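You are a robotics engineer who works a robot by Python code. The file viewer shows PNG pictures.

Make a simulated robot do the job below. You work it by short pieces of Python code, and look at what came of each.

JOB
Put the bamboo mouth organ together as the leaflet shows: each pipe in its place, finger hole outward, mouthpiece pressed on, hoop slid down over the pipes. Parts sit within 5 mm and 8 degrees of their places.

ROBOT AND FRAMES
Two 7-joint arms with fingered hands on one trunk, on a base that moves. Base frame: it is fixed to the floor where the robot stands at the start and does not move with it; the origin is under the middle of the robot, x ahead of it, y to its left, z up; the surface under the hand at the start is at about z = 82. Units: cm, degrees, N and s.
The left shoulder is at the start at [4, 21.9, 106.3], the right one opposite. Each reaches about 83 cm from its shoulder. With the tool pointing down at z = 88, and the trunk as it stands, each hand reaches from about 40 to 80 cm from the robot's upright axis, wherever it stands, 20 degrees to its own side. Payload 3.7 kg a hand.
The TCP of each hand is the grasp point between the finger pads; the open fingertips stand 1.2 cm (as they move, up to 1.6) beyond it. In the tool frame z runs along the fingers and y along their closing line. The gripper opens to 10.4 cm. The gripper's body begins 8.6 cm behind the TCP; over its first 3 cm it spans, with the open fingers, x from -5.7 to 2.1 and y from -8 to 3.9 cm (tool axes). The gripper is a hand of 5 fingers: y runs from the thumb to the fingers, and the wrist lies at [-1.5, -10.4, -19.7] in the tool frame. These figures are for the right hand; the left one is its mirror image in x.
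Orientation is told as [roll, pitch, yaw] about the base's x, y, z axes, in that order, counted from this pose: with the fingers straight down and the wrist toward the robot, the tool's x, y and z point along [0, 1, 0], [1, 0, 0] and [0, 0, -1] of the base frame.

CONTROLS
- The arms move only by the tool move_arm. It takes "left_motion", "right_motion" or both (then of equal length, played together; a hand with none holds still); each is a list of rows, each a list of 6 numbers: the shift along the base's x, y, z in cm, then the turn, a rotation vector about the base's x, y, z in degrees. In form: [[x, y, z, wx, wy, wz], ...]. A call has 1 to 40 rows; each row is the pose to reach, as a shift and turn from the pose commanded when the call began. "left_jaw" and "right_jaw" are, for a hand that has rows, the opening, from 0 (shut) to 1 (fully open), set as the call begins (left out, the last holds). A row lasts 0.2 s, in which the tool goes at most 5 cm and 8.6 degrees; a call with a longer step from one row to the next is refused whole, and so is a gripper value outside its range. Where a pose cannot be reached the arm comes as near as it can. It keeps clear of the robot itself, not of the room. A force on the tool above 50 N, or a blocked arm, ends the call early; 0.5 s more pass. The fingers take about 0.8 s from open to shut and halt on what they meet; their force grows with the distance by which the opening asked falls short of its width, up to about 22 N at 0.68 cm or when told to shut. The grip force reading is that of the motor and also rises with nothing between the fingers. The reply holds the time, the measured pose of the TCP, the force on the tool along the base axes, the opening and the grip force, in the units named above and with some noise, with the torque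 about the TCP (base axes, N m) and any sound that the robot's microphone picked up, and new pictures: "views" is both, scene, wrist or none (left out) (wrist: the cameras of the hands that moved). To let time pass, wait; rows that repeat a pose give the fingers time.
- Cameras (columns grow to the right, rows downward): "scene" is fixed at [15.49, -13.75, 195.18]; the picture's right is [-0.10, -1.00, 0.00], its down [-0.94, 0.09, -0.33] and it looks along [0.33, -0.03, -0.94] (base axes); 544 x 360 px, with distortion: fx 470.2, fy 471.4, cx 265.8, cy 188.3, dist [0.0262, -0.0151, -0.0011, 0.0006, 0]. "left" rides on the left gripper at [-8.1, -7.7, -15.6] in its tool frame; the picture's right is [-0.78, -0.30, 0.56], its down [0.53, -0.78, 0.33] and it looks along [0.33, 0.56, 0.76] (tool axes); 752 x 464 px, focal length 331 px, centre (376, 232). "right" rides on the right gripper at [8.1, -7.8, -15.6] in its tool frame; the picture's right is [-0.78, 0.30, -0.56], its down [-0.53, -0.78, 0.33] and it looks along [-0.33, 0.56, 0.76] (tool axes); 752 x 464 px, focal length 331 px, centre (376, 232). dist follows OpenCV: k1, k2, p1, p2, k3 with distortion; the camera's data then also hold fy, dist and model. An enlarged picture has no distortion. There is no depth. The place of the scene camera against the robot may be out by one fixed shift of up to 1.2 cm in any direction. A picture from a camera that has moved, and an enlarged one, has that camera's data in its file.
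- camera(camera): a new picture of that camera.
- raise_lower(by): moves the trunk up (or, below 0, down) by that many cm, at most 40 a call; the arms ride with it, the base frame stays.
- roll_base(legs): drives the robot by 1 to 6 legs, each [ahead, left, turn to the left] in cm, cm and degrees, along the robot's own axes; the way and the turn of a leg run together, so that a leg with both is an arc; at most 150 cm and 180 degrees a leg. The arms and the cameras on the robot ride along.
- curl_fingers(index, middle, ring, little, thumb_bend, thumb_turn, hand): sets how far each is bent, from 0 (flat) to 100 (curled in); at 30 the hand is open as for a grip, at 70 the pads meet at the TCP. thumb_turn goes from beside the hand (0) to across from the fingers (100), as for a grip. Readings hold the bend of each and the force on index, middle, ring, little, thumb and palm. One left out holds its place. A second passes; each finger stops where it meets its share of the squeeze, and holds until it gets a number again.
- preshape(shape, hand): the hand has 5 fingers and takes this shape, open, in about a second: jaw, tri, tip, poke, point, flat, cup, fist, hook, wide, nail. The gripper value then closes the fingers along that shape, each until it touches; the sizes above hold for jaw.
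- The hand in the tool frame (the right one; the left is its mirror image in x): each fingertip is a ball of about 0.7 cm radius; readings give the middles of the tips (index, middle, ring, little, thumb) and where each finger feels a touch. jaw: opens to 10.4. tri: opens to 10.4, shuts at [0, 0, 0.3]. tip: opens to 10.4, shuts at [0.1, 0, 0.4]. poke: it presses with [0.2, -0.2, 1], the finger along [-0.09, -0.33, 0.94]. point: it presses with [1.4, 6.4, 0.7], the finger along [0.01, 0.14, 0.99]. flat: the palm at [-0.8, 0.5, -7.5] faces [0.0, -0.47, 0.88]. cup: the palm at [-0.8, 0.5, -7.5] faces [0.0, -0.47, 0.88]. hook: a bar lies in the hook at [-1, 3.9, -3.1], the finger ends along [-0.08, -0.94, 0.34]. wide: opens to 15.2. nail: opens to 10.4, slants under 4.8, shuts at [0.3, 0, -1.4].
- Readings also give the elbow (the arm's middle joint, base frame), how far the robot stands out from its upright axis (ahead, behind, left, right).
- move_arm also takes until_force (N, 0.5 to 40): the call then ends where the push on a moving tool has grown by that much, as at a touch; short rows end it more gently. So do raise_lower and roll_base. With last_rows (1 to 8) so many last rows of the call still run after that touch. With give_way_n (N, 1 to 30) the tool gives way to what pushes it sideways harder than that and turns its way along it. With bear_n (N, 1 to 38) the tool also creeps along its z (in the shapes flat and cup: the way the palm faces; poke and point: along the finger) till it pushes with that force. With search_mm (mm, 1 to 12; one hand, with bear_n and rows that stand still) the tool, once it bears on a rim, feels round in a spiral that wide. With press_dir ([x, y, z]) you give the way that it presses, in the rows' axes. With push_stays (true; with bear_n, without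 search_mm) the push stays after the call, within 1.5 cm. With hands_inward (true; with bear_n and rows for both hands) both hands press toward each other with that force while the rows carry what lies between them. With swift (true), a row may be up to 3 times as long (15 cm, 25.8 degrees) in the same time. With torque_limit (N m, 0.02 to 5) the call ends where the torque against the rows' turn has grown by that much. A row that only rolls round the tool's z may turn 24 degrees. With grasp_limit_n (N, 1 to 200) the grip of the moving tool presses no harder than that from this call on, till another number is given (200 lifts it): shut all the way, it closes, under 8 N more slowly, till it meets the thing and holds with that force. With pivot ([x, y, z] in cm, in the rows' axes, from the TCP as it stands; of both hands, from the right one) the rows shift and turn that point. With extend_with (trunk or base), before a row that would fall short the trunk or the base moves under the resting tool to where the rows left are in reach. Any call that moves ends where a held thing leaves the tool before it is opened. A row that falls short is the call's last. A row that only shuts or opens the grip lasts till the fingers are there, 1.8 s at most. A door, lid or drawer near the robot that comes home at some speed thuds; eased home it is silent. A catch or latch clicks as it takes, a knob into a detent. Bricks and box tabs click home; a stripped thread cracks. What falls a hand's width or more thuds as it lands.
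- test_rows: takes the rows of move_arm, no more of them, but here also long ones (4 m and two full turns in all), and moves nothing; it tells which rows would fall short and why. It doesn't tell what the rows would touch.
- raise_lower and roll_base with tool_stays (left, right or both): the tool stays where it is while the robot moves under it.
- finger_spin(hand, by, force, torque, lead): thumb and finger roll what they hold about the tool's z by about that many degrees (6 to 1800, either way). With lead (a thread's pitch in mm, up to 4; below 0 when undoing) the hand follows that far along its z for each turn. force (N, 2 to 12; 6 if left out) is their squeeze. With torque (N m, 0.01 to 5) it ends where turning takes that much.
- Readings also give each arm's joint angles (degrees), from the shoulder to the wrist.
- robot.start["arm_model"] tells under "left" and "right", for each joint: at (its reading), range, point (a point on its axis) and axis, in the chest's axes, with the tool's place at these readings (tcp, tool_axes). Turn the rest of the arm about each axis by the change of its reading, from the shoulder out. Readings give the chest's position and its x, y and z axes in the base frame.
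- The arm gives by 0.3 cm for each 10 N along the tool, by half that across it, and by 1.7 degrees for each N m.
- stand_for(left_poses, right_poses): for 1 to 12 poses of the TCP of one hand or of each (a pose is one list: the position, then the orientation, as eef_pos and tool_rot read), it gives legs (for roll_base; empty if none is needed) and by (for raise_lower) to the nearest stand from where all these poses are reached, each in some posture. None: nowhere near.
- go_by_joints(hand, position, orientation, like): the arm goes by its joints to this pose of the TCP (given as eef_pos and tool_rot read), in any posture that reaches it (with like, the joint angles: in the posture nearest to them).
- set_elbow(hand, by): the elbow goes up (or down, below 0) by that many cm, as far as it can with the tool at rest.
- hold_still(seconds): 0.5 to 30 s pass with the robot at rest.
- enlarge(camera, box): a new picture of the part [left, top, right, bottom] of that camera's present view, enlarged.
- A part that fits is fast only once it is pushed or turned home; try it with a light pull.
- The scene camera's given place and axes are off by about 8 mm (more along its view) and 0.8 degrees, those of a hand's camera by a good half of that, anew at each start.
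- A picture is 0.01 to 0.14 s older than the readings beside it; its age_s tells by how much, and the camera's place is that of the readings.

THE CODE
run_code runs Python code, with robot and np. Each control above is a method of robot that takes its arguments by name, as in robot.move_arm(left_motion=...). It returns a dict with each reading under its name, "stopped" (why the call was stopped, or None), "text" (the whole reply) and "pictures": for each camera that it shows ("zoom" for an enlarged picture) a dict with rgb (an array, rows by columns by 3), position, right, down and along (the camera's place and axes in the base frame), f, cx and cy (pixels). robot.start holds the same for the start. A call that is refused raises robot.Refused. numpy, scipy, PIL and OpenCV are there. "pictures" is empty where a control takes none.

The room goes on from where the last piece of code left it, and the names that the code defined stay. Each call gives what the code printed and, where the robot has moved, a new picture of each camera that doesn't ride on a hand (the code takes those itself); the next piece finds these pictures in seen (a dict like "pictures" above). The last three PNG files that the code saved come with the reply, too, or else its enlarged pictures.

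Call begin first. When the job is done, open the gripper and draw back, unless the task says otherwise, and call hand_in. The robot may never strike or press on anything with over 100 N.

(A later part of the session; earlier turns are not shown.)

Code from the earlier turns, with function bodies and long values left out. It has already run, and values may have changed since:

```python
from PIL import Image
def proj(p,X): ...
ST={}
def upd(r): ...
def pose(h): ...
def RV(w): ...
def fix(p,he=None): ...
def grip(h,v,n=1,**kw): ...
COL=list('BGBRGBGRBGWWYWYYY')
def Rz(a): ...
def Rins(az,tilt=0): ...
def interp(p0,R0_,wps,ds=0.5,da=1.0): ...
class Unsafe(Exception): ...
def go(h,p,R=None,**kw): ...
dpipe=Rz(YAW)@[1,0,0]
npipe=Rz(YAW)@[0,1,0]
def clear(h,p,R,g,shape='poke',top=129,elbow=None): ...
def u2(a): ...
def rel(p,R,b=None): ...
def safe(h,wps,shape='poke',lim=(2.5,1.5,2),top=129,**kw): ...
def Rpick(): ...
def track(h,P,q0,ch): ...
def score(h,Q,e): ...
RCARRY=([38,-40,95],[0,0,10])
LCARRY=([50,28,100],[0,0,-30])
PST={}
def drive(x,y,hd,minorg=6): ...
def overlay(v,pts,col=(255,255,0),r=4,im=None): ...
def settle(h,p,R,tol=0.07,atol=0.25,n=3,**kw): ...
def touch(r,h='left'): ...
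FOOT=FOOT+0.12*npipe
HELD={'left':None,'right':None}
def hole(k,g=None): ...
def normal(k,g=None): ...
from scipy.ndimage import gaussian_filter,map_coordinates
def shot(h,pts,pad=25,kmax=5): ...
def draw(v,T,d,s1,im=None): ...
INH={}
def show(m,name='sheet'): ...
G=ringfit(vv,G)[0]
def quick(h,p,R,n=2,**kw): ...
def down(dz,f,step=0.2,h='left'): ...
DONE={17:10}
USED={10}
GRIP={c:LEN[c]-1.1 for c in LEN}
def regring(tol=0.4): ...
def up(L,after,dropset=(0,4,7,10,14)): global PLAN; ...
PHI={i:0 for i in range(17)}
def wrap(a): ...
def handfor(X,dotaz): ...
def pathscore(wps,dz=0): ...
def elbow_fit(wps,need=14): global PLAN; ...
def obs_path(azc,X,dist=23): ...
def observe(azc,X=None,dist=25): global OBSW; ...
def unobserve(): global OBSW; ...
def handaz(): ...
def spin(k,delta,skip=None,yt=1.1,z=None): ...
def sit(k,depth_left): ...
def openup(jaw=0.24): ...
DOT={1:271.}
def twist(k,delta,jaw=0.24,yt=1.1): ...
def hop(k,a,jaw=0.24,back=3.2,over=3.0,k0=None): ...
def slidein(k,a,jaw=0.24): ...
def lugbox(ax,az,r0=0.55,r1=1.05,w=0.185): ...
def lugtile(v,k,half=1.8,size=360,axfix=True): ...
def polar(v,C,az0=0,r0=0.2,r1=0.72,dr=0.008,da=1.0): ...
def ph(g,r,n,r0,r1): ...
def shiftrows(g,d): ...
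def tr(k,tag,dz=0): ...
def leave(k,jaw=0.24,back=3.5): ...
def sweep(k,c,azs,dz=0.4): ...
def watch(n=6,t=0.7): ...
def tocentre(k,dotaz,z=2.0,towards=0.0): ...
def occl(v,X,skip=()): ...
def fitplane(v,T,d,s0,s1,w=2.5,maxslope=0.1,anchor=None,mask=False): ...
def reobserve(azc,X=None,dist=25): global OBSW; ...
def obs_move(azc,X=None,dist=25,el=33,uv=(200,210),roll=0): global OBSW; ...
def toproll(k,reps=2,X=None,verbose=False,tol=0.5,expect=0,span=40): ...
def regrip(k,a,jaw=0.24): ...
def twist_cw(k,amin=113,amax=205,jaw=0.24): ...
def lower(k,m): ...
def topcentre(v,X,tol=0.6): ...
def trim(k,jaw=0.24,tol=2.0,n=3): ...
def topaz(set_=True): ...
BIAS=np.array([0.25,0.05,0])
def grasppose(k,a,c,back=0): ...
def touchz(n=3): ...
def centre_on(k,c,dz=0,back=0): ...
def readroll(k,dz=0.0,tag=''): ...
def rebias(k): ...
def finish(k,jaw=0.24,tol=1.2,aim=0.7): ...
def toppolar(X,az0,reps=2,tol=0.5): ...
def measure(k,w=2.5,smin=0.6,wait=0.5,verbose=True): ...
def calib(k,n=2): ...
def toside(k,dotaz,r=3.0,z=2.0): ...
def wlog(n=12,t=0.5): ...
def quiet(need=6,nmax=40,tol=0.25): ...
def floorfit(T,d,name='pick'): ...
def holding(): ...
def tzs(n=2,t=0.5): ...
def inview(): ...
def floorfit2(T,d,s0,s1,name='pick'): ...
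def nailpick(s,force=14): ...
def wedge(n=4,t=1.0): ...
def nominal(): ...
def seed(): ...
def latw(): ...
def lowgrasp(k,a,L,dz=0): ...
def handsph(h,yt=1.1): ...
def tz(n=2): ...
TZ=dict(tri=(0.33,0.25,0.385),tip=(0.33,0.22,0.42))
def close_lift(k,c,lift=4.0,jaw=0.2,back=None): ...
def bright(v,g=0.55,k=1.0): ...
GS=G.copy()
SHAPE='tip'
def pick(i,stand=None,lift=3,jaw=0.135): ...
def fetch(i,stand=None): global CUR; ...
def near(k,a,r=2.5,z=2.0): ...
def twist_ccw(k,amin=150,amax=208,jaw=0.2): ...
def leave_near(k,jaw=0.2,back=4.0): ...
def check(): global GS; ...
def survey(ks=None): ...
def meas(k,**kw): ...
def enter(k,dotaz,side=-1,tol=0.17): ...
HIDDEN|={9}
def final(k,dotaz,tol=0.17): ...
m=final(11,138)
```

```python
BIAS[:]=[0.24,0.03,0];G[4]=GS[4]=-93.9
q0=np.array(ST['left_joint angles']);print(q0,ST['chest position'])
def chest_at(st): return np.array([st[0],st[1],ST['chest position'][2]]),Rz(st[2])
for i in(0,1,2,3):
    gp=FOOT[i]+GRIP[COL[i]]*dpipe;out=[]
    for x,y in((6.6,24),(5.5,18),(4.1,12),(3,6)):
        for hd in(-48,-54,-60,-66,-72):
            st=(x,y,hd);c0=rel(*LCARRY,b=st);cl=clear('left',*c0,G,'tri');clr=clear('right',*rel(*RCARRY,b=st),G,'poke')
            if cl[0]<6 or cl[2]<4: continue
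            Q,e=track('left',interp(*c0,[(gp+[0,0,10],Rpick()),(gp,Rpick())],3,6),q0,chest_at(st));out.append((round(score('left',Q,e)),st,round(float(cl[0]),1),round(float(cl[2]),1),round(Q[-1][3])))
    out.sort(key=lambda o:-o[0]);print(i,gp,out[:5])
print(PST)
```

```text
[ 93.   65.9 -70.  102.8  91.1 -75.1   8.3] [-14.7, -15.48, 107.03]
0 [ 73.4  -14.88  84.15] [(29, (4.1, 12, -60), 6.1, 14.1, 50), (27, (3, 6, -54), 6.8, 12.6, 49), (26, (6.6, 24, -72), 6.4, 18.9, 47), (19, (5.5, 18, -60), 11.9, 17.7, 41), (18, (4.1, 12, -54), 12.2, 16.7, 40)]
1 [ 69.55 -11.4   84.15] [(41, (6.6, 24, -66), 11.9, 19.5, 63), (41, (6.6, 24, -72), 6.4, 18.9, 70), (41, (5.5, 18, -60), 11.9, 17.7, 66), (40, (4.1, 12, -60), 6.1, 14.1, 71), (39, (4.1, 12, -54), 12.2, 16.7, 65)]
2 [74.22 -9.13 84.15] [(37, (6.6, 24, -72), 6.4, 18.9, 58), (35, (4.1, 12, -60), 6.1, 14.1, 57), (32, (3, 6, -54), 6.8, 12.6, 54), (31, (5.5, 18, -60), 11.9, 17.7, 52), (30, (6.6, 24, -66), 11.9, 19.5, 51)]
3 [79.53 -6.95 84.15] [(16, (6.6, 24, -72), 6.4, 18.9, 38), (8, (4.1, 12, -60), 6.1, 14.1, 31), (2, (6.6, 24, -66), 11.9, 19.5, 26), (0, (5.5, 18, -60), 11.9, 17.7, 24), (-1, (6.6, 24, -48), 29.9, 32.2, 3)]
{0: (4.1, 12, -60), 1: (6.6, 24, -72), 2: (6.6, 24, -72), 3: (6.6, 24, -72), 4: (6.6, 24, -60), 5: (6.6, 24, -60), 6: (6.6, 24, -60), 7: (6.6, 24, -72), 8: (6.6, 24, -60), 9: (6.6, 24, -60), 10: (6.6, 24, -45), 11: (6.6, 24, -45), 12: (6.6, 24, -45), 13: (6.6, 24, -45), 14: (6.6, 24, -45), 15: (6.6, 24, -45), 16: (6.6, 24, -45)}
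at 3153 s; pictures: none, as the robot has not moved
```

```python
fetch(0,(5.5,18,-60))
up(HELD['left'],sweep(12,'B',[145],4)+sweep(12,'B',[145,130,160]));holding();seed()
near(12,144)
observe(194,hole(12)+[0,0,1],24);regring();seed();m=calib(12);topaz();print(ST['left_joint angles'],tzs(1))
```

```text
base [5.65, 17.87, -59.6]
lateral -0.0 score 2.74 open 1.4
down 1.44 of 1.3099999999999938 F [0.3, -0.7, 0.1] stop False []
depth 0.27 [] [0.0, 0.0, 0.0, 0.0, 0.1, 0.0]
grip at 0.34 touch z 0.352 [21.0, 0.0, 0.0, 0.0, 21.1, 0.1]
base [-15.42, -15.06, -23.7]
drops [(24, 4), (14, 7), (11, 0), (3, 10), (3, 14)]
seed -1.53 2.83
obs (29, 0, (200, 210), array([ 7.63, 12.31, 23.56]))
ring [ 44.73 -29.96  91.55   4.08 -93.85] n 3 err 0.25
ring NOT updated
seed -0.93 2.79
ok  rad 2.47 tan 0.69 z 2.14 tilt [0.1 1. ] dot 144.1 sc 2.7 2.6 res 0.1 axial [0.01] dotaz None Lc 31.89
ok  rad 2.49 tan 0.69 z 2.13 tilt [0.1 1. ] dot 144.1 sc 2.7 2.6 res 0.1 axial [-0.01] dotaz None Lc 31.90
top az 146.8 (thought 144.1) cc 0.71 best overall 3 off [0.06 0.14]
[81.4, 44.7, -35.5, 109.1, 79.1, -50.4, -72.1] 0.32
at 3193 s; pictures: scene, pick.png, sheet.png
```

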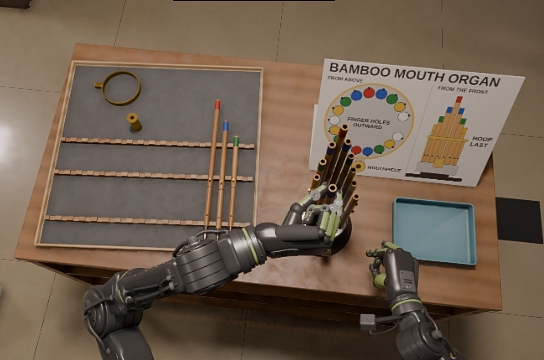

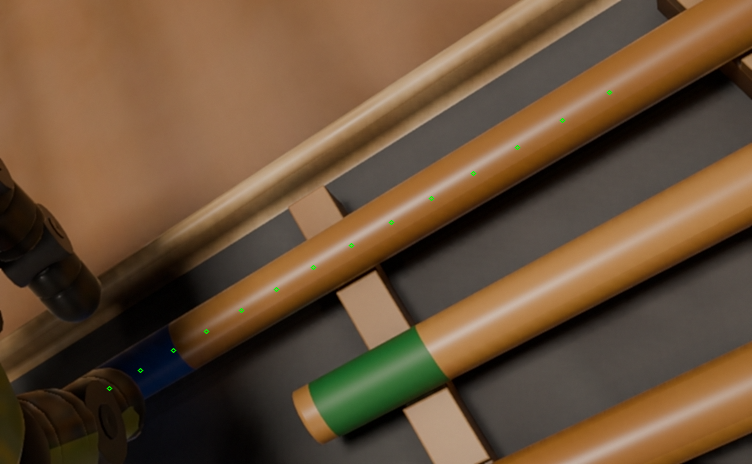

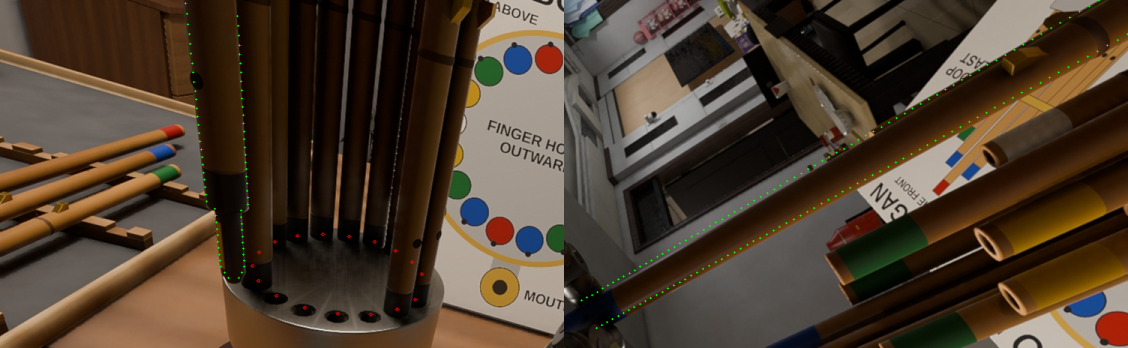

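```python
def holefit(v,k,tol=0.4):
    """centre of an empty hole's rim, by its edge, in the plane of the chest top"""
    q=fix(v);H=hole(k);im=np.log(np.asarray(v['rgb']).astype(np.float32).mean(2)+8);a=np.radians(np.arange(0,360,10));U=np.c_[np.cos(a),np.sin(a),0*a];best=(-9,None)
    ax=np.arange(-tol,tol+1e-6,0.025);C=H+np.stack(np.meshgrid(ax,ax,indexing='ij')+(np.zeros((len(ax),)*2),),-1).reshape(-1,3)
    def samp(r):
        uv=proj(q,(C[:,None]+r*U).reshape(-1,3))-0.5;return map_coordinates(im,[uv[:,1],uv[:,0]],order=1).reshape(len(C),-1)
    S=np.clip(samp(0.60)-samp(0.44),-0.4,0.6).mean(1);j=S.argmax();return C[j]-H,float(S[j])
def regring(ks=None,name=None):
    upd(robot.hold_still(seconds=0.5));ks=[k for k in range(1,18) if k not in DONE] if ks is None else ks
    v=shot('right',[hole(k)+[0,0,z] for k in ks for z in(-0.5,0.5)],pad=25,kmax=6);O=[holefit(v,k) for k in ks];print([(k,np.round(o[:2],2).tolist(),round(s,2)) for k,(o,s) in zip(ks,O)])
    g=[o for o,s in O if s>0.25]
    if g: G[:2]+=np.median(g,0)[:2]
    else: print('ring NOT updated')
    if name: Image.fromarray(overlay(v,[hole(k)+0.52*u2(a) for k in ks for a in range(0,360,45)],(255,0,0),1,bright(v,0.6,1.2))).save(name+'.png')
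regring(name='c1');print(G)
```

```text
[(12, [-0.2, -0.07], 0.48), (13, [-0.25, 0.0], 0.6), (14, [-0.23, -0.02], 0.6), (15, [-0.23, 0.0], 0.6)]
[ 44.7  -30.    91.55   4.08 -93.9 ]
at 3194 s; pictures: scene, c1.png
```

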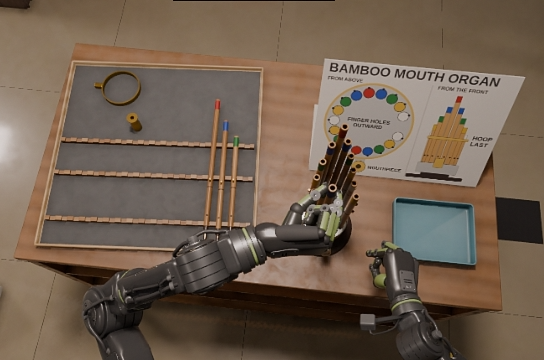

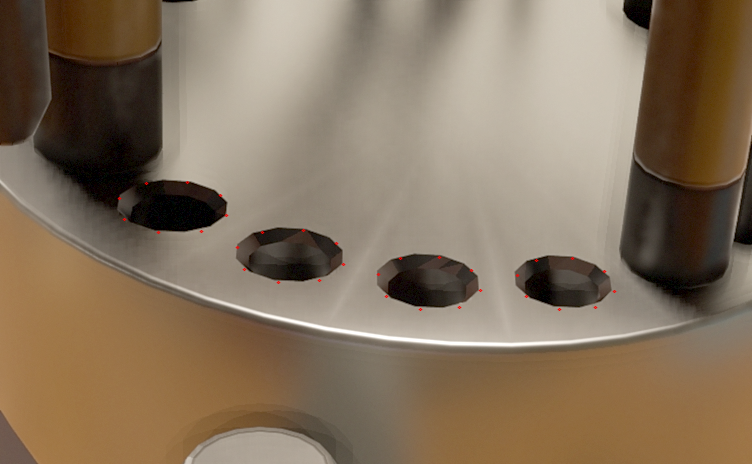

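```python
def regring(ks=None,name=None):
    upd(robot.hold_still(seconds=0.5));ks=[k for k in range(1,18) if k not in DONE] if ks is None else ks
    v=shot('right',[hole(k)+[0,0,z] for k in ks for z in(-0.5,0.5)],pad=25,kmax=6);O=[holefit(v,k) for k in ks];print([(k,np.round(o[:2],2).tolist(),round(s,2)) for k,(o,s) in zip(ks,O)])
    g=[o for o,s in O if s>0.25]
    if g:
        s=np.median(g,0)[:2];u=(fix(v)['position']-hole(ks[0]))[:2];u/=np.linalg.norm(u);G[:2]+=s-0.45*u*(s@u)
    else: print('ring NOT updated')
    if name: Image.fromarray(overlay(v,[hole(k)+0.52*u2(a) for k in ks for a in range(0,360,45)],(255,0,0),1,bright(v,0.6,1.2))).save(name+'.png')
G[:2]=[44.79,-29.98]
m=enter(12,normal(12)+1,side=1)
lower(12,m);G[:]=GS;readroll(12,0.4,'entered');rebias(12)
finish(12,jaw=0.2);print(trim(12,jaw=0.2),BIAS,handaz())
unobserve();leave_near(12);check();
```

```text
ok  rad 2.38 tan 0.64 z 2.13 tilt [0.2 1. ] dot 146.8 sc 2.7 2.7 res 0.2 axial [0.02] dotaz None Lc 31.90
ok  rad 1.19 tan -0.66 z 0.84 tilt [-1.6 -0.6] dot 146.8 sc 2.9 2.6 res 0.8 axial [0.1] dotaz None Lc 31.91
ok  rad 0.13 tan 0.40 z 0.48 tilt [1.2 0.5] dot 147.3 sc 2.7 2.7 res 0.4 axial [0.03, 0.01] dotaz 149.4 Lc 31.90
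ok  rad 0.09 tan 0.14 z 0.40 tilt [-0.3  0.1] dot 147.0 sc 2.5 2.8 res 1.3 axial [0.12, 0.11] dotaz 153.1 Lc 31.90
down 0.47 of 1.5964921044715055 F [0.0, 0.4, 2.0] stop True []
ok  rad 0.01 tan 0.26 z -0.07 tilt [-0.2  0.3] dot 147.0 sc 2.5 2.8 res 1.3 axial [0.08, 0.11] dotaz 145.7 Lc 31.90
down -0.56 of -0.6 F [-0.4, -0.3, -0.3] stop False []
ok  rad 0.17 tan 0.21 z 0.54 tilt [0.1 0.3] dot 147.0 sc 2.7 2.9 res 0.9 axial [0.06, 0.07] dotaz 153.0 Lc 31.90
ok  rad -0.06 tan 0.18 z 0.40 tilt [0.2 0.1] dot 147.0 sc 2.8 2.9 res 0.8 axial [0.06, 0.08] dotaz 148.1 Lc 31.90
ok  rad -0.03 tan -0.18 z 0.46 tilt [-0.4 -0.2] dot 146.9 sc 2.7 2.8 res 1.0 axial [0.05, 0.09] dotaz 145.9 Lc 31.90
ok  rad 0.04 tan -0.12 z 0.36 tilt [-0.2 -0.2] dot 147.4 sc 2.8 2.7 res 1.5 axial [0.11, 0.15] dotaz 147.4 Lc 31.90
down 0.54 of 1.5645946252448055 F [0.7, 0.5, 1.4] stop True []
ok  rad -0.07 tan -0.10 z -0.17 tilt [-0.2 -0.1] dot 147.5 sc 2.6 2.9 res 2.7 axial [0.21, 0.22] dotaz 153.2 Lc 31.90
down -0.67 of -0.6 F [0.7, 0.6, -0.3] stop False []
ok  rad 0.01 tan 0.22 z 0.50 tilt [0.5 0.3] dot 147.5 sc 2.5 2.4 res 1.8 axial [0.16, 0.27] dotaz 146.4 Lc 31.90
ok  rad -0.10 tan -0.26 z 0.37 tilt [-0.5 -0.2] dot 146.9 sc 2.8 2.7 res 1.1 axial [0.09, 0.1] dotaz 146.5 Lc 31.90
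ok  rad 0.11 tan 0.01 z 0.43 tilt [ 0.1 -0.1] dot 146.9 sc 2.8 2.9 res 1.3 axial [0.11, 0.12] dotaz 147.6 Lc 31.90
down 0.52 of 1.634811025430946 F [0.7, 0.1, 0.1] stop True []
ok  rad 0.13 tan 0.07 z -0.09 tilt [ 0.1 -0.2] dot 146.8 sc 2.8 2.9 res 1.6 axial [0.13, 0.16] dotaz 151.5 Lc 31.90
down -0.43 of -0.6 F [-0.1, 0.3, -0.8] stop False []
ok  rad -0.12 tan -0.21 z 0.35 tilt [-0.6 -0.2] dot 146.8 sc 2.8 2.9 res 2.9 axial [0.22, 0.22] dotaz 152.1 Lc 31.90
Traceback (most recent call last):
  File "code220", line 10, in <module>
    m=enter(12,normal(12)+1,side=1)
  File "code213", line 17, in enter
    return final(k,dotaz,tol)
  File "code216", line 12, in final
    raise Unsafe('missed three times')
Unsafe: missed three times
at 3215 s; pictures: scene, sheet.png
```

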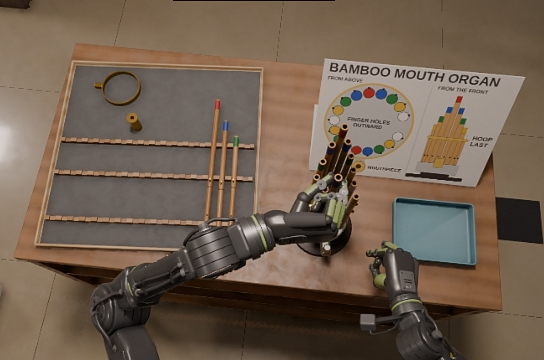

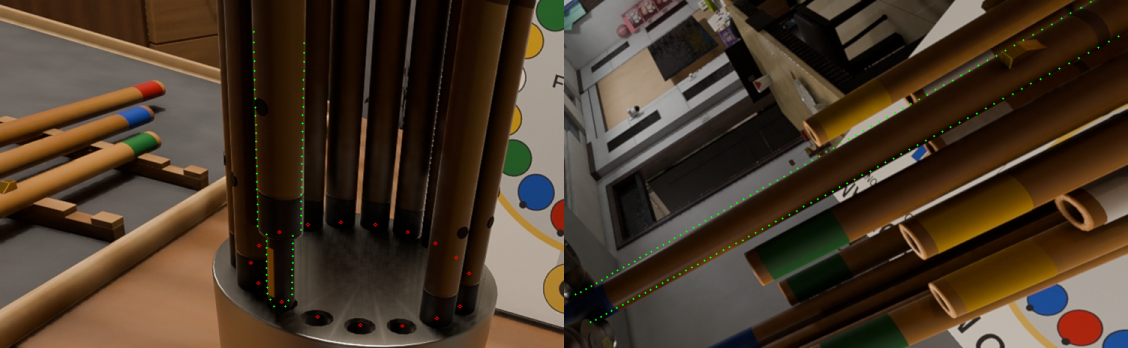

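```python
r=down(0.8,2.0,0.15);H=hole(12);v=shot('right',[H-[0,0,0.8],H+[0,0,2.5]],pad=10,kmax=6)
m=measure(12,w=1.3,smin=1.0,wait=0)
Image.fromarray(draw(v,m['T'],m['d'],4,overlay(v,[H+0.52*u2(a) for a in range(0,360,30)]+[H],(255,0,0),1,bright(v,0.45,1.6)))).save('c1.png');print(tzs(1),ST['left_mean force'])
```

```text
down 0.68 of 0.8 F [0.8, -0.6, -1.2] stop False []
ok  rad 0.01 tan -0.09 z -0.34 tilt [-0.3 -0.1] dot 146.8 sc 2.8 2.8 res 1.5 axial [0.11, 0.13] dotaz 150.8 Lc 31.90
0.34 [0.34, 0.38, -0.15]
at 3217 s; pictures: scene, c1.png
```

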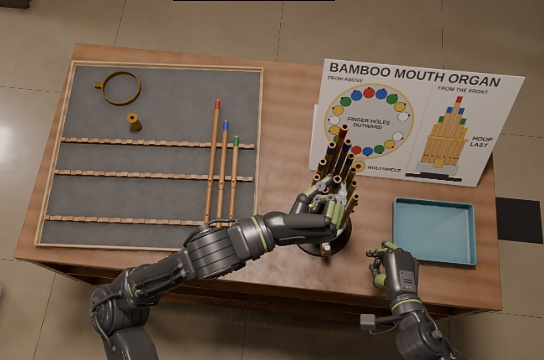

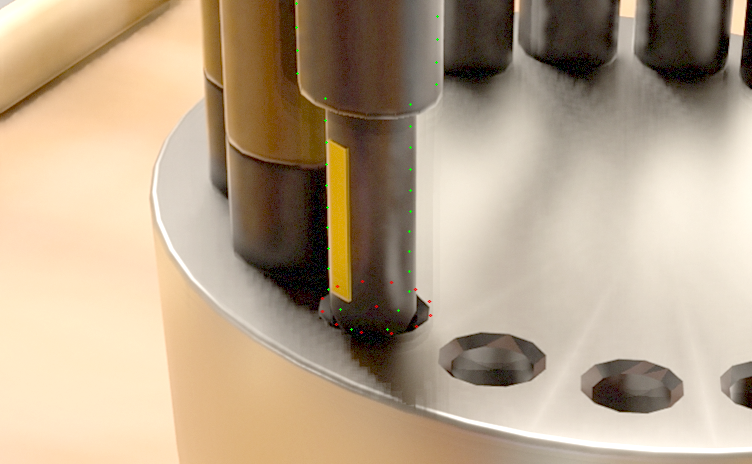

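```python
r=down(1.0,2.5,0.2);m=measure(12,w=1.3,smin=1.8);show(m)
if r['stopped'] or m['e'][2]>-0.9: raise Unsafe('not in')
lower(12,m);G[:]=GS;readroll(12,0.4,'entered');rebias(12)
finish(12,jaw=0.2);print(trim(12,jaw=0.2),BIAS,handaz())
unobserve();leave_near(12);check();
```

```text
down 1.12 of 1.0 F [-0.8, -0.4, 0.2] stop False []
ok  rad -0.29 tan -0.39 z -1.45 tilt [-1.  -0.2] dot 146.8 sc 2.8 2.7 res 2.6 axial [0.23, 0.24] dotaz 151.7 Lc 31.90
down 0.97 of 1.0843313114433917 F [0.4, 0.1, -0.6] stop False []
left above seat 0.53
    entered expect 0.7 (0.8, 0.7, (0.66, -89), [-0.18, 0.07])
    fine expect 0.8 (0.8, 0.7, (0.66, -89), [-0.18, 0.07])
    fine expect 0.9 (1.1, 0.69, (0.62, -89), [0.02, 0.2])
    fine expect 0.7 (0.4, 0.69, (0.64, -90), [0.02, 0.04])
down 0.75 of 0.7 F [0.3, -0.1, 1.1] stop False []
down 0.04 of 0.3 F [0.8, 0.0, 1.1] stop True []
seat force [0.26 0.05 1.85] height vs nominal -0.19
    released expect 0.4 (0.2, 0.69, (0.66, -90), [-0.02, -0.0])
0.19999999999998863 [ 0.34 -0.06  0.  ] 143.7315354226723
ring [ 44.92 -29.99  91.55   4.08 -93.78] n 11 {9: 0.7, 8: 7.1, 10: 1.3, 11: 0.2}
rolls {1: (-1.6, 0.55), 2: (-1.9, 0.61), 3: (0.2, 0.59), 4: (0.3, 0.69), 5: (-1.1, 0.75), 6: (-0.9, 0.7), 7: (0.6, 0.72), 8: (1.7, 0.81), 10: (-0.7, 0.67), 11: (-0.1, 0.77), 12: (0.0, 0.7), 16: (-0.7, 0.74)}
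at 3243 s; pictures: scene, sheet.png, s1.png
```

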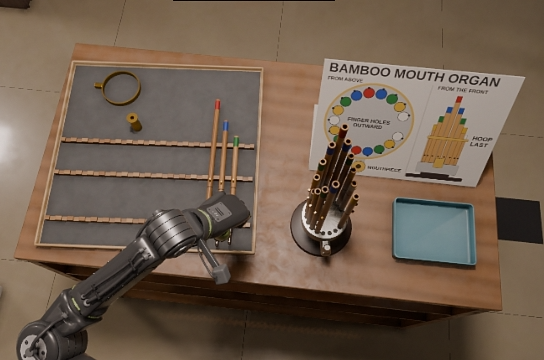

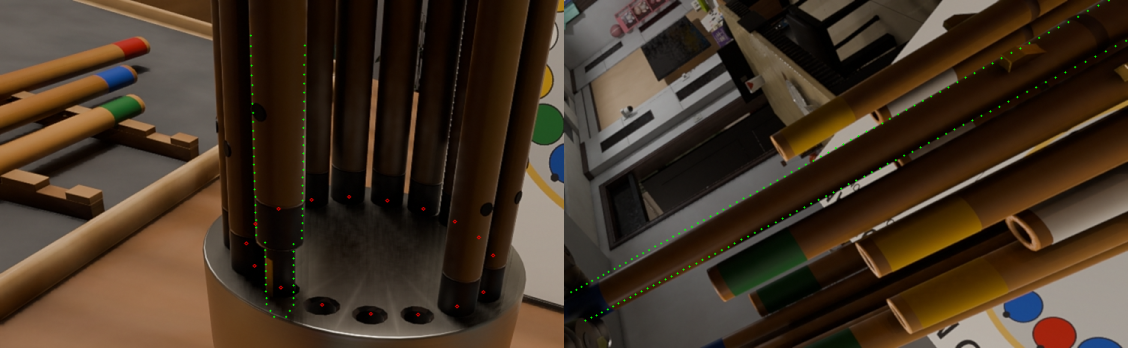

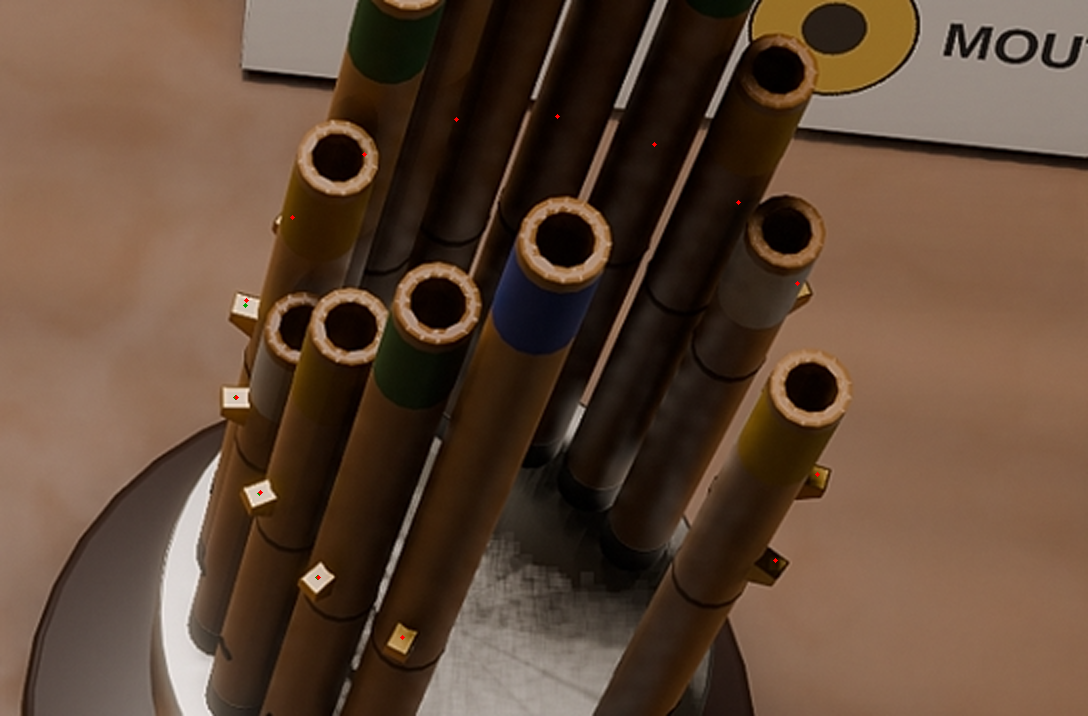

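```python
def tz(n=2):
    z=tzs(n,0.5);f=np.array(ST['left_fingertips'])
    return None if z is None else round(z-0.5*((f[0,2]+f[4,2])/2-0.38),3)
def regring(ks=None,name=None):
    upd(robot.hold_still(seconds=0.5));ks=[k for k in range(1,18) if k not in DONE] if ks is None else ks
    v=shot('right',[hole(k)+[0,0,z] for k in ks for z in(-0.5,0.5)],pad=25,kmax=6);O=[holefit(v,k) for k in ks];print([(k,np.round(o[:2],2).tolist(),round(s,2)) for k,(o,s) in zip(ks,O)])
    g=[o for o,s in O if s>0.25]
    if g:
        s=np.median(g,0)[:2];u=(fix(v)['position']-hole(ks[0]))[:2];u/=np.linalg.norm(u);G[:2]+=s-0.75*u*(s@u)
    else: print('ring NOT updated')
def final(k,dotaz,tol=0.17):
    H=hole(k)
    for tr_ in range(3):
        for it in range(7):
            quick('left',*handfor(H+[0,0,0.45],dotaz),n=2);m=meas(k,w=1.5)
            if np.linalg.norm(m['e'][:2])<tol and m['e'][2]<0.8: break
        else: show(m);raise Unsafe('not aligned')
        z=m['e'][2];r=down(z+1.2,3.5);m=measure(k,w=1.3,smin=1.8);show(m)
        if r['stopped'] and m['ok'] and m['e'][2]>-0.45: down(-0.6,4,0.3);holding();m=meas(k,w=1.5);continue
        if r['stopped'] or not m['ok'] or m['e'][2]>-0.75 or np.linalg.norm(m['e'][:2])>0.55: raise Unsafe('not in the hole')
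        return m
    raise Unsafe('missed three times')
BIAS[:]=[0.26,-0.02,0];G[4]=GS[4]=-93.9;GRIP['G']=27.7
fetch(1,(6.6,24,-66))
up(HELD['left'],sweep(15,'G',[190],4)+sweep(15,'G',[190,210,175]));holding();seed()
observe(222,hole(15)+[0,0,1],24);regring()
near(15,188);seed();m=calib(15);topaz();print(ST['left_joint angles'],tz(1))
```

```text
base [6.45, 24.08, -65.6]
lateral -0.0 score 2.76 open 1.49
down 1.59 of 1.4499999999999944 F [1.1, -0.8, 0.3] stop False []
depth 0.26 [] [0.0, 0.0, 0.1, 0.1, 0.1, 0.0]
grip at 0.43 touch z 0.39 [21.4, 0.1, 0.0, 0.0, 21.5, 0.0]
base [-14.71, -14.83, -23.8]
drops [(12, 7), (10, 0), (10, 4), (5, 10), (2, 14)]
seed -0.27 2.77
obs (23, 0, (200, 210), array([ 9.63, 10.  , 15.94]))
[(13, [0.12, 0.05], 0.45), (14, [0.05, 0.1], 0.6), (15, [0.05, 0.07], 0.6)]
seed -1.78 2.68
ok  rad 2.18 tan -1.06 z 2.26 tilt [ 0.1 -2.5] dot 187.8 sc 2.5 2.4 res 0.6 axial [0.28, 0.27] dotaz 189.9 Lc 27.41
ok  rad 2.40 tan -0.59 z 2.21 tilt [-0.  -1.4] dot 187.8 sc 2.2 2.6 res 0.5 axial [-0.04, -0.06] dotaz 190.9 Lc 27.44
top az 191.5 (thought 187.8) cc 0.62 best overall -86 off [-0.05 -0.15]
[85.4, 14.2, -53.5, 111.2, 8.7, -93.6, -33.4] 0.435
at 3282 s; pictures: scene, pick.png, sheet.png
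```

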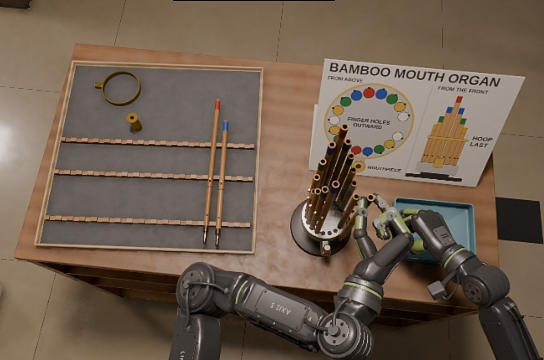

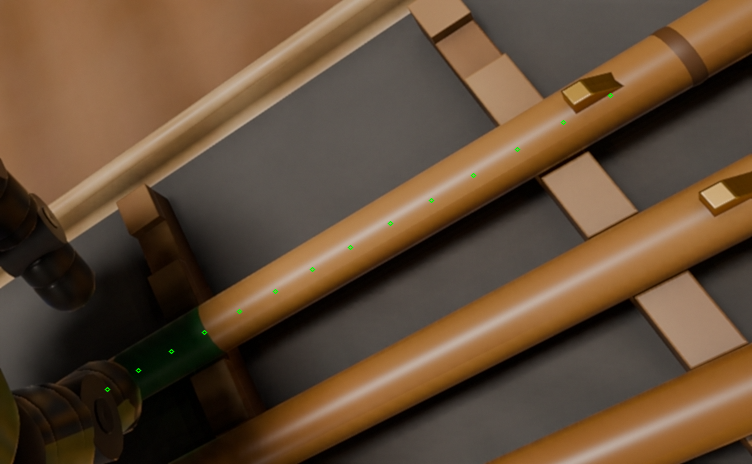

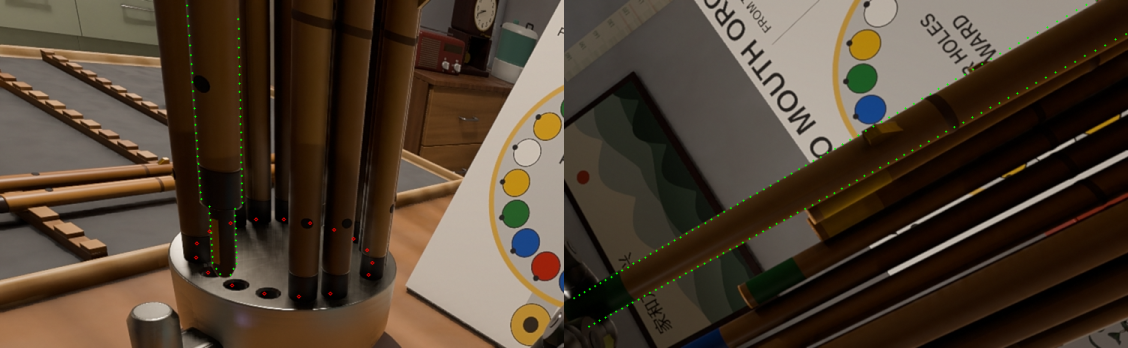

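```python
m=enter(15,191,side=1)
lower(15,m);unobserve();G[:]=GS;readroll(15,0.4,'entered');rebias(15)
twist_ccw(15,amin=170,amax=208);print(trim(15,jaw=0.2),BIAS,handaz())
leave_near(15);check();
```

```text
ok  rad 2.49 tan -0.65 z 2.24 tilt [ 0.4 -1.6] dot 191.5 sc 2.3 2.6 res 1.2 axial [-0.01, -0.02] dotaz 192.1 Lc 27.42
ok  rad 1.18 tan -0.03 z 0.82 tilt [-0.7 -0.3] dot 191.5 sc 2.5 2.3 res 1.3 axial [0.04, 0.04] dotaz 184.1 Lc 27.43
ok  rad 0.12 tan 0.18 z 0.55 tilt [-0.1  0.5] dot 190.7 sc 2.6 2.6 res 0.8 axial [-0.05, -0.05] dotaz 188.8 Lc 27.43
ok  rad -0.42 tan -0.11 z 0.26 tilt [-0.4 -0.6] dot 191.2 sc 2.7 2.4 res 2.2 axial [0.22, 0.27] dotaz 190.5 Lc 27.42
ok  rad -0.38 tan -0.78 z 0.44 tilt [-0.3 -1.9] dot 191.2 sc 2.6 2.1 res 2.8 axial [0.27, 0.32] dotaz 195.6 Lc 27.44
ok  rad 0.26 tan 0.12 z 0.64 tilt [0.3 0.5] dot 190.8 sc 2.7 2.4 res 0.7 axial [0.0, -0.02] dotaz 189.1 Lc 27.43
ok  rad 0.26 tan -0.08 z 0.46 tilt [ 0.9 -0.1] dot 190.8 sc 2.4 2.5 res 0.5 axial [0.04, 0.07] dotaz 189.3 Lc 27.43
ok  rad 0.29 tan 0.49 z 0.44 tilt [-0.2  1.5] dot 191.1 sc 2.4 2.5 res 0.5 axial [-0.05, -0.06] dotaz 194.9 Lc 27.43
ok  rad -0.39 tan 0.09 z 0.35 tilt [-1.2 -0.1] dot 191.1 sc 2.6 2.6 res 2.0 axial [0.17, 0.18] dotaz 202.9 Lc 27.43
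Traceback (most recent call last):
  File "code224", line 1, in <module>
    m=enter(15,191,side=1)
  File "code213", line 17, in enter
    return final(k,dotaz,tol)
  File "code223", line 17, in final
    else: show(m);raise Unsafe('not aligned')
                  ^^^^^^^^^^^^^^^^^^^^^^^^^^^
Unsafe: not aligned
at 3293 s; pictures: scene, sheet.png
```

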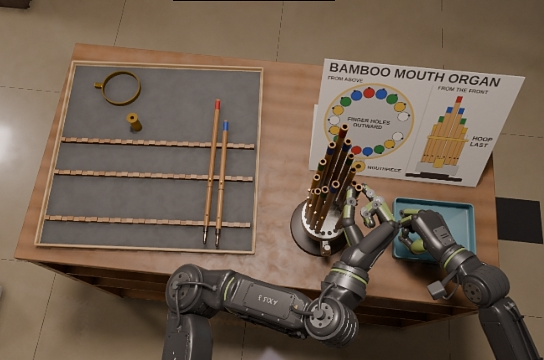

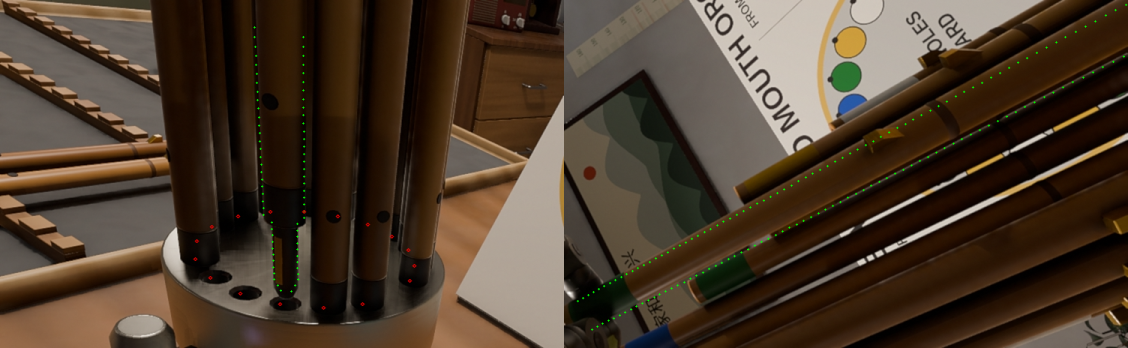

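```python
def shift(d,n=2):
    return upd(robot.move_arm(left_motion=[[float(x) for x in np.r_[np.array(d)*min(1,(j+1)/max(1,n-1)),0,0,0]] for j in range(n)]))
def final(k,dotaz,tol=0.2,m=None):
    H=hole(k)
    for tr_ in range(3):
        for it in range(7):
            if m is None or np.linalg.norm(m['e'][:2])>0.8 or np.degrees(np.linalg.norm(m['d'][:2]))>2.2: quick('left',*handfor(H+[0,0,0.5],dotaz),n=2)
            else: shift(np.r_[-0.75*m['e'][:2],0.45-m['e'][2] if abs(0.45-m['e'][2])>0.12 else 0])
            m=meas(k,w=1.4)
            if np.linalg.norm(m['e'][:2])<tol and m['e'][2]<0.8: break
        else: show(m);raise Unsafe('not aligned')
        z=m['e'][2];e=-0.5*m['e'][:2];n=int((z+1.2)/0.2)+1;z0=pose('left')[0][2]
        r=upd(robot.move_arm(left_motion=[[float(e[0]),float(e[1]),float(-(z+1.2)*(j+1)/n),0,0,0] for j in range(n)],until_force=3.5));print('down',round(z0-pose('left')[0][2],2),bool(r['stopped']),ST['left_contact_force'])
        m=measure(k,w=1.3,smin=1.8);show(m)
        if r['stopped'] and m['ok'] and m['e'][2]>-0.45: down(-0.55,4,0.3);holding();m=meas(k,w=1.4);continue
        if r['stopped'] or not m['ok'] or m['e'][2]>-0.75 or np.linalg.norm(m['e'][:2])>0.6: raise Unsafe('not in the hole')
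        return m
    raise Unsafe('missed three times')
print(tz(1));m=meas(15,w=1.4);m=final(15,191,m=m)
lower(15,m);unobserve();G[:]=GS;readroll(15,0.4,'entered');rebias(15)
twist_ccw(15,amin=170,amax=208);print(trim(15,jaw=0.2),BIAS,handaz())
leave_near(15);check();
```

```text
0.38
ok  rad -0.34 tan 0.10 z 0.33 tilt [-1.  -0.1] dot 191.1 sc 2.6 2.5 res 1.7 axial [0.16, 0.15] dotaz 201.9 Lc 27.42
ok  rad -0.16 tan 0.07 z 0.27 tilt [-0.8 -0.6] dot 191.1 sc 2.6 2.7 res 2.2 axial [0.17, 0.16] dotaz 188.7 Lc 27.43
down 0.28 True [-0.5, -0.9, 1.9]
ok  rad 0.06 tan 0.05 z -0.01 tilt [-0.4 -0.1] dot 191.1 sc 2.6 2.6 res 0.6 axial [0.04, 0.01] dotaz 189.1 Lc 27.42
down -0.32 of -0.55 F [-0.6, 0.3, -0.7] stop False []
ok  rad -0.23 tan -0.02 z 0.31 tilt [-1.  -0.6] dot 191.1 sc 2.7 2.5 res 1.8 axial [0.22, 0.22] dotaz 189.0 Lc 27.43
ok  rad 0.17 tan 0.07 z 0.59 tilt [-0.4 -0.4] dot 191.1 sc 2.7 2.4 res 1.9 axial [0.18, 0.22] dotaz 189.8 Lc 27.42
down 0.61 True [-1.4, -1.5, 2.2]
ok  rad 0.17 tan 0.01 z -0.03 tilt [-0.4 -0.1] dot 191.1 sc 2.4 2.6 res 1.0 axial [0.1, 0.08] dotaz 188.0 Lc 27.42
down -0.38 of -0.55 F [0.2, 0.0, -0.3] stop False []
ok  rad 0.06 tan -0.03 z 0.35 tilt [-0.5 -0.4] dot 191.1 sc 2.5 2.6 res 1.5 axial [0.13, 0.11] dotaz 188.2 Lc 27.43
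ok  rad 0.04 tan -0.02 z 0.34 tilt [-0.6 -0.4] dot 191.1 sc 2.4 2.6 res 1.5 axial [0.13, 0.11] dotaz 187.5 Lc 27.42
down 0.37 True [0.1, 0.4, 1.2]
ok  rad 0.00 tan -0.04 z -0.03 tilt [-1.  -0.5] dot 191.1 sc 2.3 2.4 res 1.4 axial [0.16, 0.18] dotaz 188.6 Lc 27.43
down -0.57 of -0.55 F [-0.8, 0.2, -0.7] stop False []
ok  rad 0.31 tan 0.08 z 0.55 tilt [-0.2  0.1] dot 191.1 sc 2.5 2.5 res 1.4 axial [0.03, 0.03] dotaz 187.3 Lc 27.42
Traceback (most recent call last):
  File "code225", line 19, in <module>
    print(tz(1));m=meas(15,w=1.4);m=final(15,191,m=m)
                                    ~~~~~^^^^^^^^^^^^
  File "code225", line 18, in final
    raise Unsafe('missed three times')
Unsafe: missed three times
at 3307 s; pictures: scene, sheet.png
```

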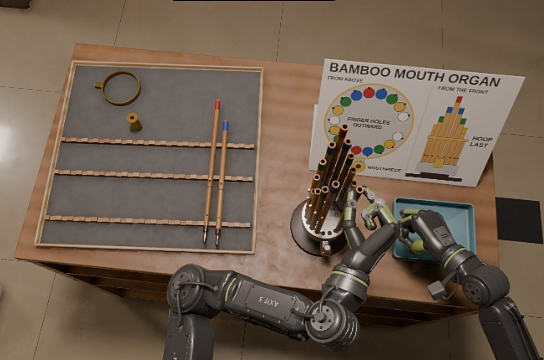

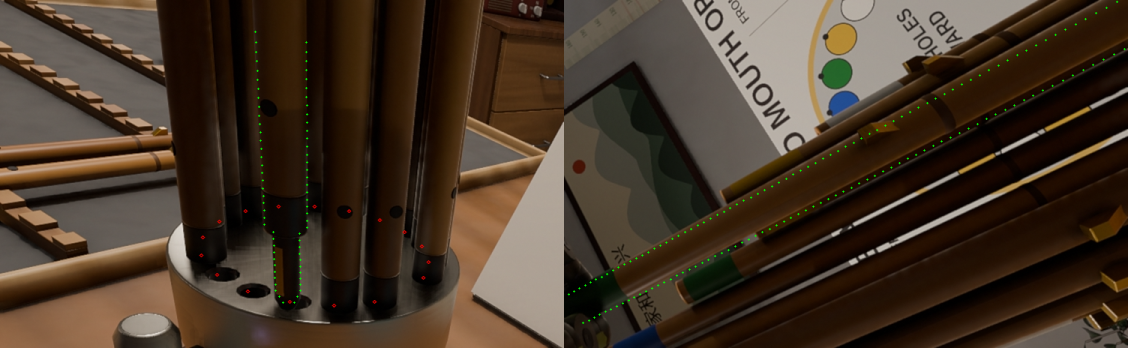

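```python
print(G);regring([13,14]);print(G);H=hole(15);v=shot('right',[H-[0,0,0.8],H+[0,0,2.5]],pad=10,kmax=6);m=measure(15,w=1.3,wait=0)
Image.fromarray(draw(v,m['T'],m['d'],4,overlay(v,[hole(k)+0.52*u2(a) for a in range(0,360,30) for k in(13,14,15)]+[H],(255,0,0),1,bright(v,0.45,1.6)))).save('c1.png');print(tz(1))
```

```text
[ 44.93 -29.96  91.55   4.08 -93.9 ]
[(13, [0.17, -0.15], 0.42), (14, [0.1, -0.1], 0.6)]
[ 45.07 -30.08  91.55   4.08 -93.9 ]
ok  rad 0.39 tan -0.11 z 0.53 tilt [-0.2  0. ] dot 191.1 sc 2.8 2.7 res 1.7 axial [0.05, 0.05] dotaz 189.3 Lc 27.42
0.415
at 3308 s; pictures: scene, c1.png
```

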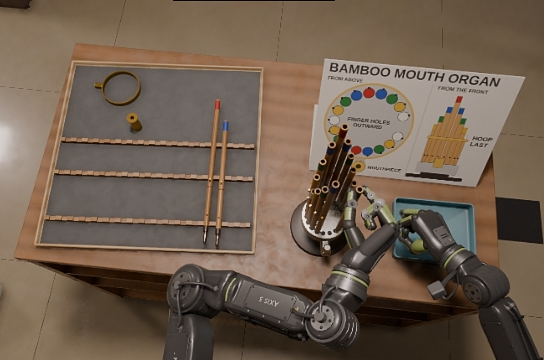

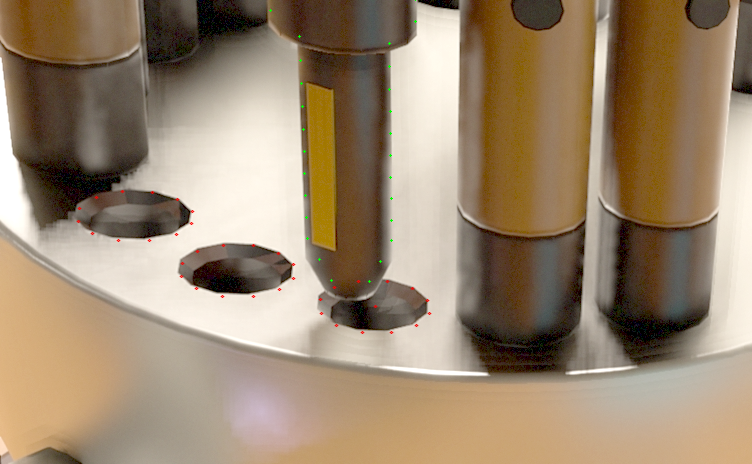

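```python
m=final(15,191,m=m)
lower(15,m);unobserve();G[:]=GS;readroll(15,0.4,'entered');rebias(15)
twist_ccw(15,amin=170,amax=208);print(trim(15,jaw=0.2),BIAS,handaz())
leave_near(15);check();
```

```text
ok  rad -0.07 tan -0.07 z 0.46 tilt [-0.3 -0.1] dot 191.1 sc 2.6 2.5 res 1.1 axial [0.11, 0.13] dotaz 189.0 Lc 27.42
down 1.6 False [0.0, -0.1, 0.1]
ok  rad -0.26 tan -0.06 z -1.14 tilt [-0.9 -0.3] dot 191.1 sc 2.8 2.5 res 1.5 axial [0.17, 0.21] dotaz 192.2 Lc 27.43
down 1.48 of 1.391947971859266 F [-0.7, 0.2, -0.3] stop False []
left above seat 0.05
    entered expect -15.0 (-14.8, 0.67, (0.66, -105), [-0.22, -0.19])
    fine expect 0.1 (0.1, 0.68, (0.65, -90), [0.14, 0.07])
    fine expect 0.6 (0.7, 0.69, (0.65, 91), [0.23, 0.04])
    fine expect 0.7 (0.7, 0.69, (0.65, -89), [0.08, -0.0])
down 0.58 of 0.7 F [1.4, 0.0, 1.5] stop True []
seat force [ 0.26 -0.23  0.86] height vs nominal -0.35
    released expect 0.7 (1.1, 0.64, (0.61, 91), [0.0, -0.04])
1.0999999999999943 [0.21 0.17 0.  ] 202.71705946955578
ring [ 44.92 -29.99  91.55   4.08 -93.8 ] n 11 {9: 0.4, 8: 7.1, 10: 1.2, 11: 0.1}
rolls {1: (-1.6, 0.55), 2: (-1.8, 0.6), 3: (0.3, 0.59), 4: (0.6, 0.69), 5: (-1.0, 0.74), 6: (-0.8, 0.69), 7: (0.6, 0.72), 8: (1.8, 0.81), 10: (-0.6, 0.67), 11: (-0.1, 0.77), 12: (0.0, 0.71), 15: (0.9, 0.71), 16: None}
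at 3343 s; pictures: scene, sheet.png, s1.png
```

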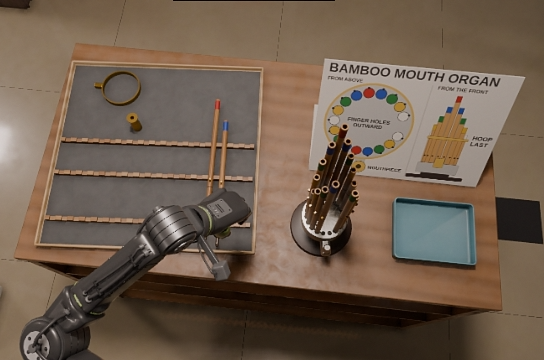

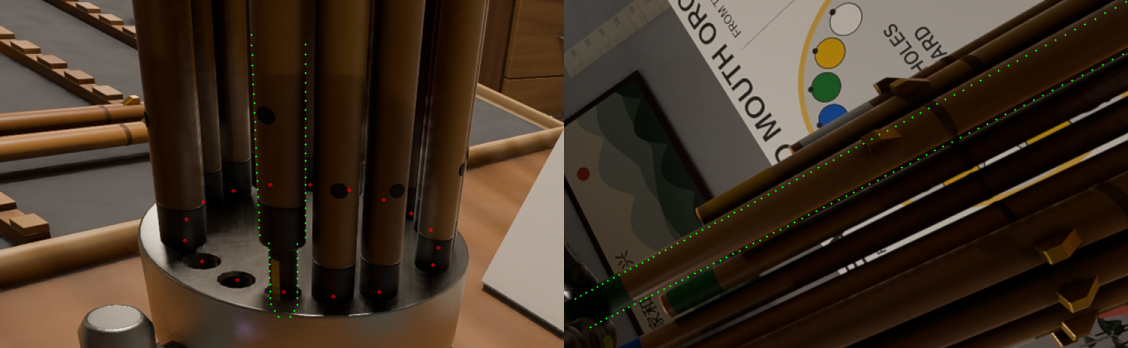

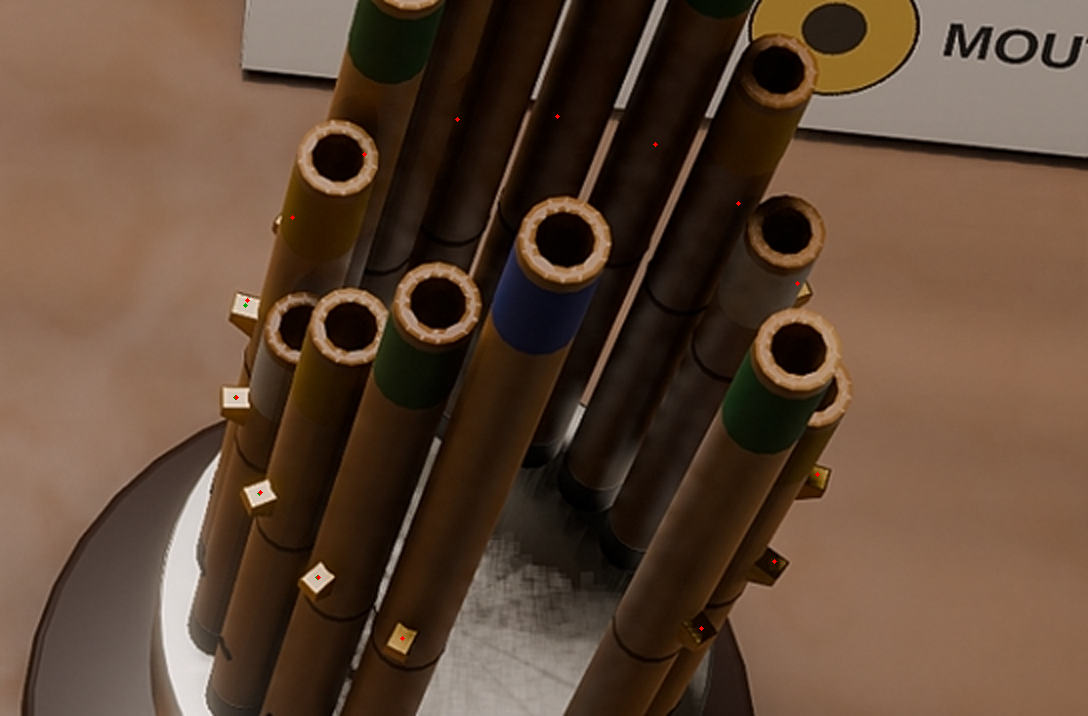

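```python
HIDDEN|={16}
def pick(i,stand=None,lift=3,jaw=0.135,phi=0):
    if stand: print('base',drive(*stand))
    Lg=GRIP[COL[i]];gp=FOOT[i]+Lg*dpipe;R0=Rpick();R=min([RV(dpipe*s*phi)@R0 for s in(1,-1)],key=lambda R:-np.sign(phi)*R[2,1]) if phi else R0;up_=-R[:,2];y=R[:,1]
    if stand: safe('left',[(gp+[0,0,10],R0)],'tri',step=3.5,astep=7,jaw=0.3)
    go('left',gp+[0,0,3.5],R0,step=2,jaw=jaw);upd(robot.hold_still(seconds=0.7))
    v=shot('left',[gp+1.5*dpipe,gp-13*dpipe]);q=fitplane(v,FOOT[i],dpipe,Lg-13,Lg-4,1.25,0.03)
    off=float(-(q['N']@(gp-2*dpipe-q['o']))/(q['N']@npipe));print('lateral',round(off,2),'score',q['score'],'open',ST['left_opening'])
    Image.fromarray(overlay(v,[gp+off*npipe+s*dpipe for s in range(-12,2)],(0,255,0),2)).save('pick.png')
    if q['score']<2.0 or abs(off)>0.5: raise Unsafe('pipe not where expected')
    gp=gp+off*npipe
    if phi: go('left',gp+3*up_,R,step=1,astep=4)
    go('left',gp+1.8*up_,R,step=1);settle('left',gp+1.7*up_,R);H=lambda:float((pose('left')[0]-gp)@up_)
    d=H()-0.42;r=upd(robot.move_arm(left_motion=[[float(x) for x in np.r_[-up_*d*j/7,0,0,0]] for j in range(1,8)],until_force=4));print('depth',round(H(),2),touch(r),ST['left_finger forces'])
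    if H()>0.7: raise Unsafe('fingers not deep enough')
    want=0.36;tgt,lo,hi=TZ[SHAPE]
    for it in range(4):
        for _ in range(3):
            if abs(H()-want)>0.07: shift(up_*(want-H()))
        dz=H();grip('left',0.0,grasp_limit_n=200,n=2);z=tz(3);print('grip at',round(dz,2),'touch z',z,ST['left_finger forces']);holding()
        if lo<z<hi: break
        want=dz-np.clip((z-tgt)*1.2,-0.2,0.2);grip('left',0.0,grasp_limit_n=4,n=4);grip('left',jaw)
    else: raise Unsafe('no centred grip')
    HELD['left']=Lg;INH.clear();USED.add(i);PHI[i]=phi
    r=go('left',pose('left')[0]+[0,0,lift],R,step=0.6);holding();return gp
TZ['tip']=(0.33,0.24,0.39)
R0=Rpick();Rt=min([RV(dpipe*s*-17)@R0 for s in(1,-1)],key=lambda R:R[2,1]);print('tool y z-component',Rt[2,1],'-> lug in tool',Rt.T@[0,0,1],'setphi gives',Rins(0).T@u2(180-17))
st=(6.6,24,-66);gp=FOOT[2]+GRIP['B']*dpipe;Q,e=track('left',interp(*rel(*LCARRY,b=st),[(gp+[0,0,10],R0),(gp+[0,0,3.5],R0),(gp-3*Rt[:,2],Rt),(gp,Rt),(gp+[0,0,3],Rt),(gp+[0,0,11],R0),rel(*LCARRY,b=st)],2,4),np.array(ST['left_joint angles']),chest_at(st));print(score('left',Q,e),clear('left',gp,Rt,G,'tri'))
S=handsph('left',1.4);X=gp+S[:,:3]@Rt.T;print('lowest',np.sort(X[:,2]-S[:,3])[:6])
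```

```text
tool y z-component -0.29237170472273666 -> lug in tool [ 0.   -0.29 -0.96] setphi gives [-0.29  0.04 -0.96]
1.0 [25.2  -0.6  15.23]
lowest [82.66 83.16 83.49 83.63 84.46 84.5 ]
at 3343 s; pictures: none, as the robot has not moved
```

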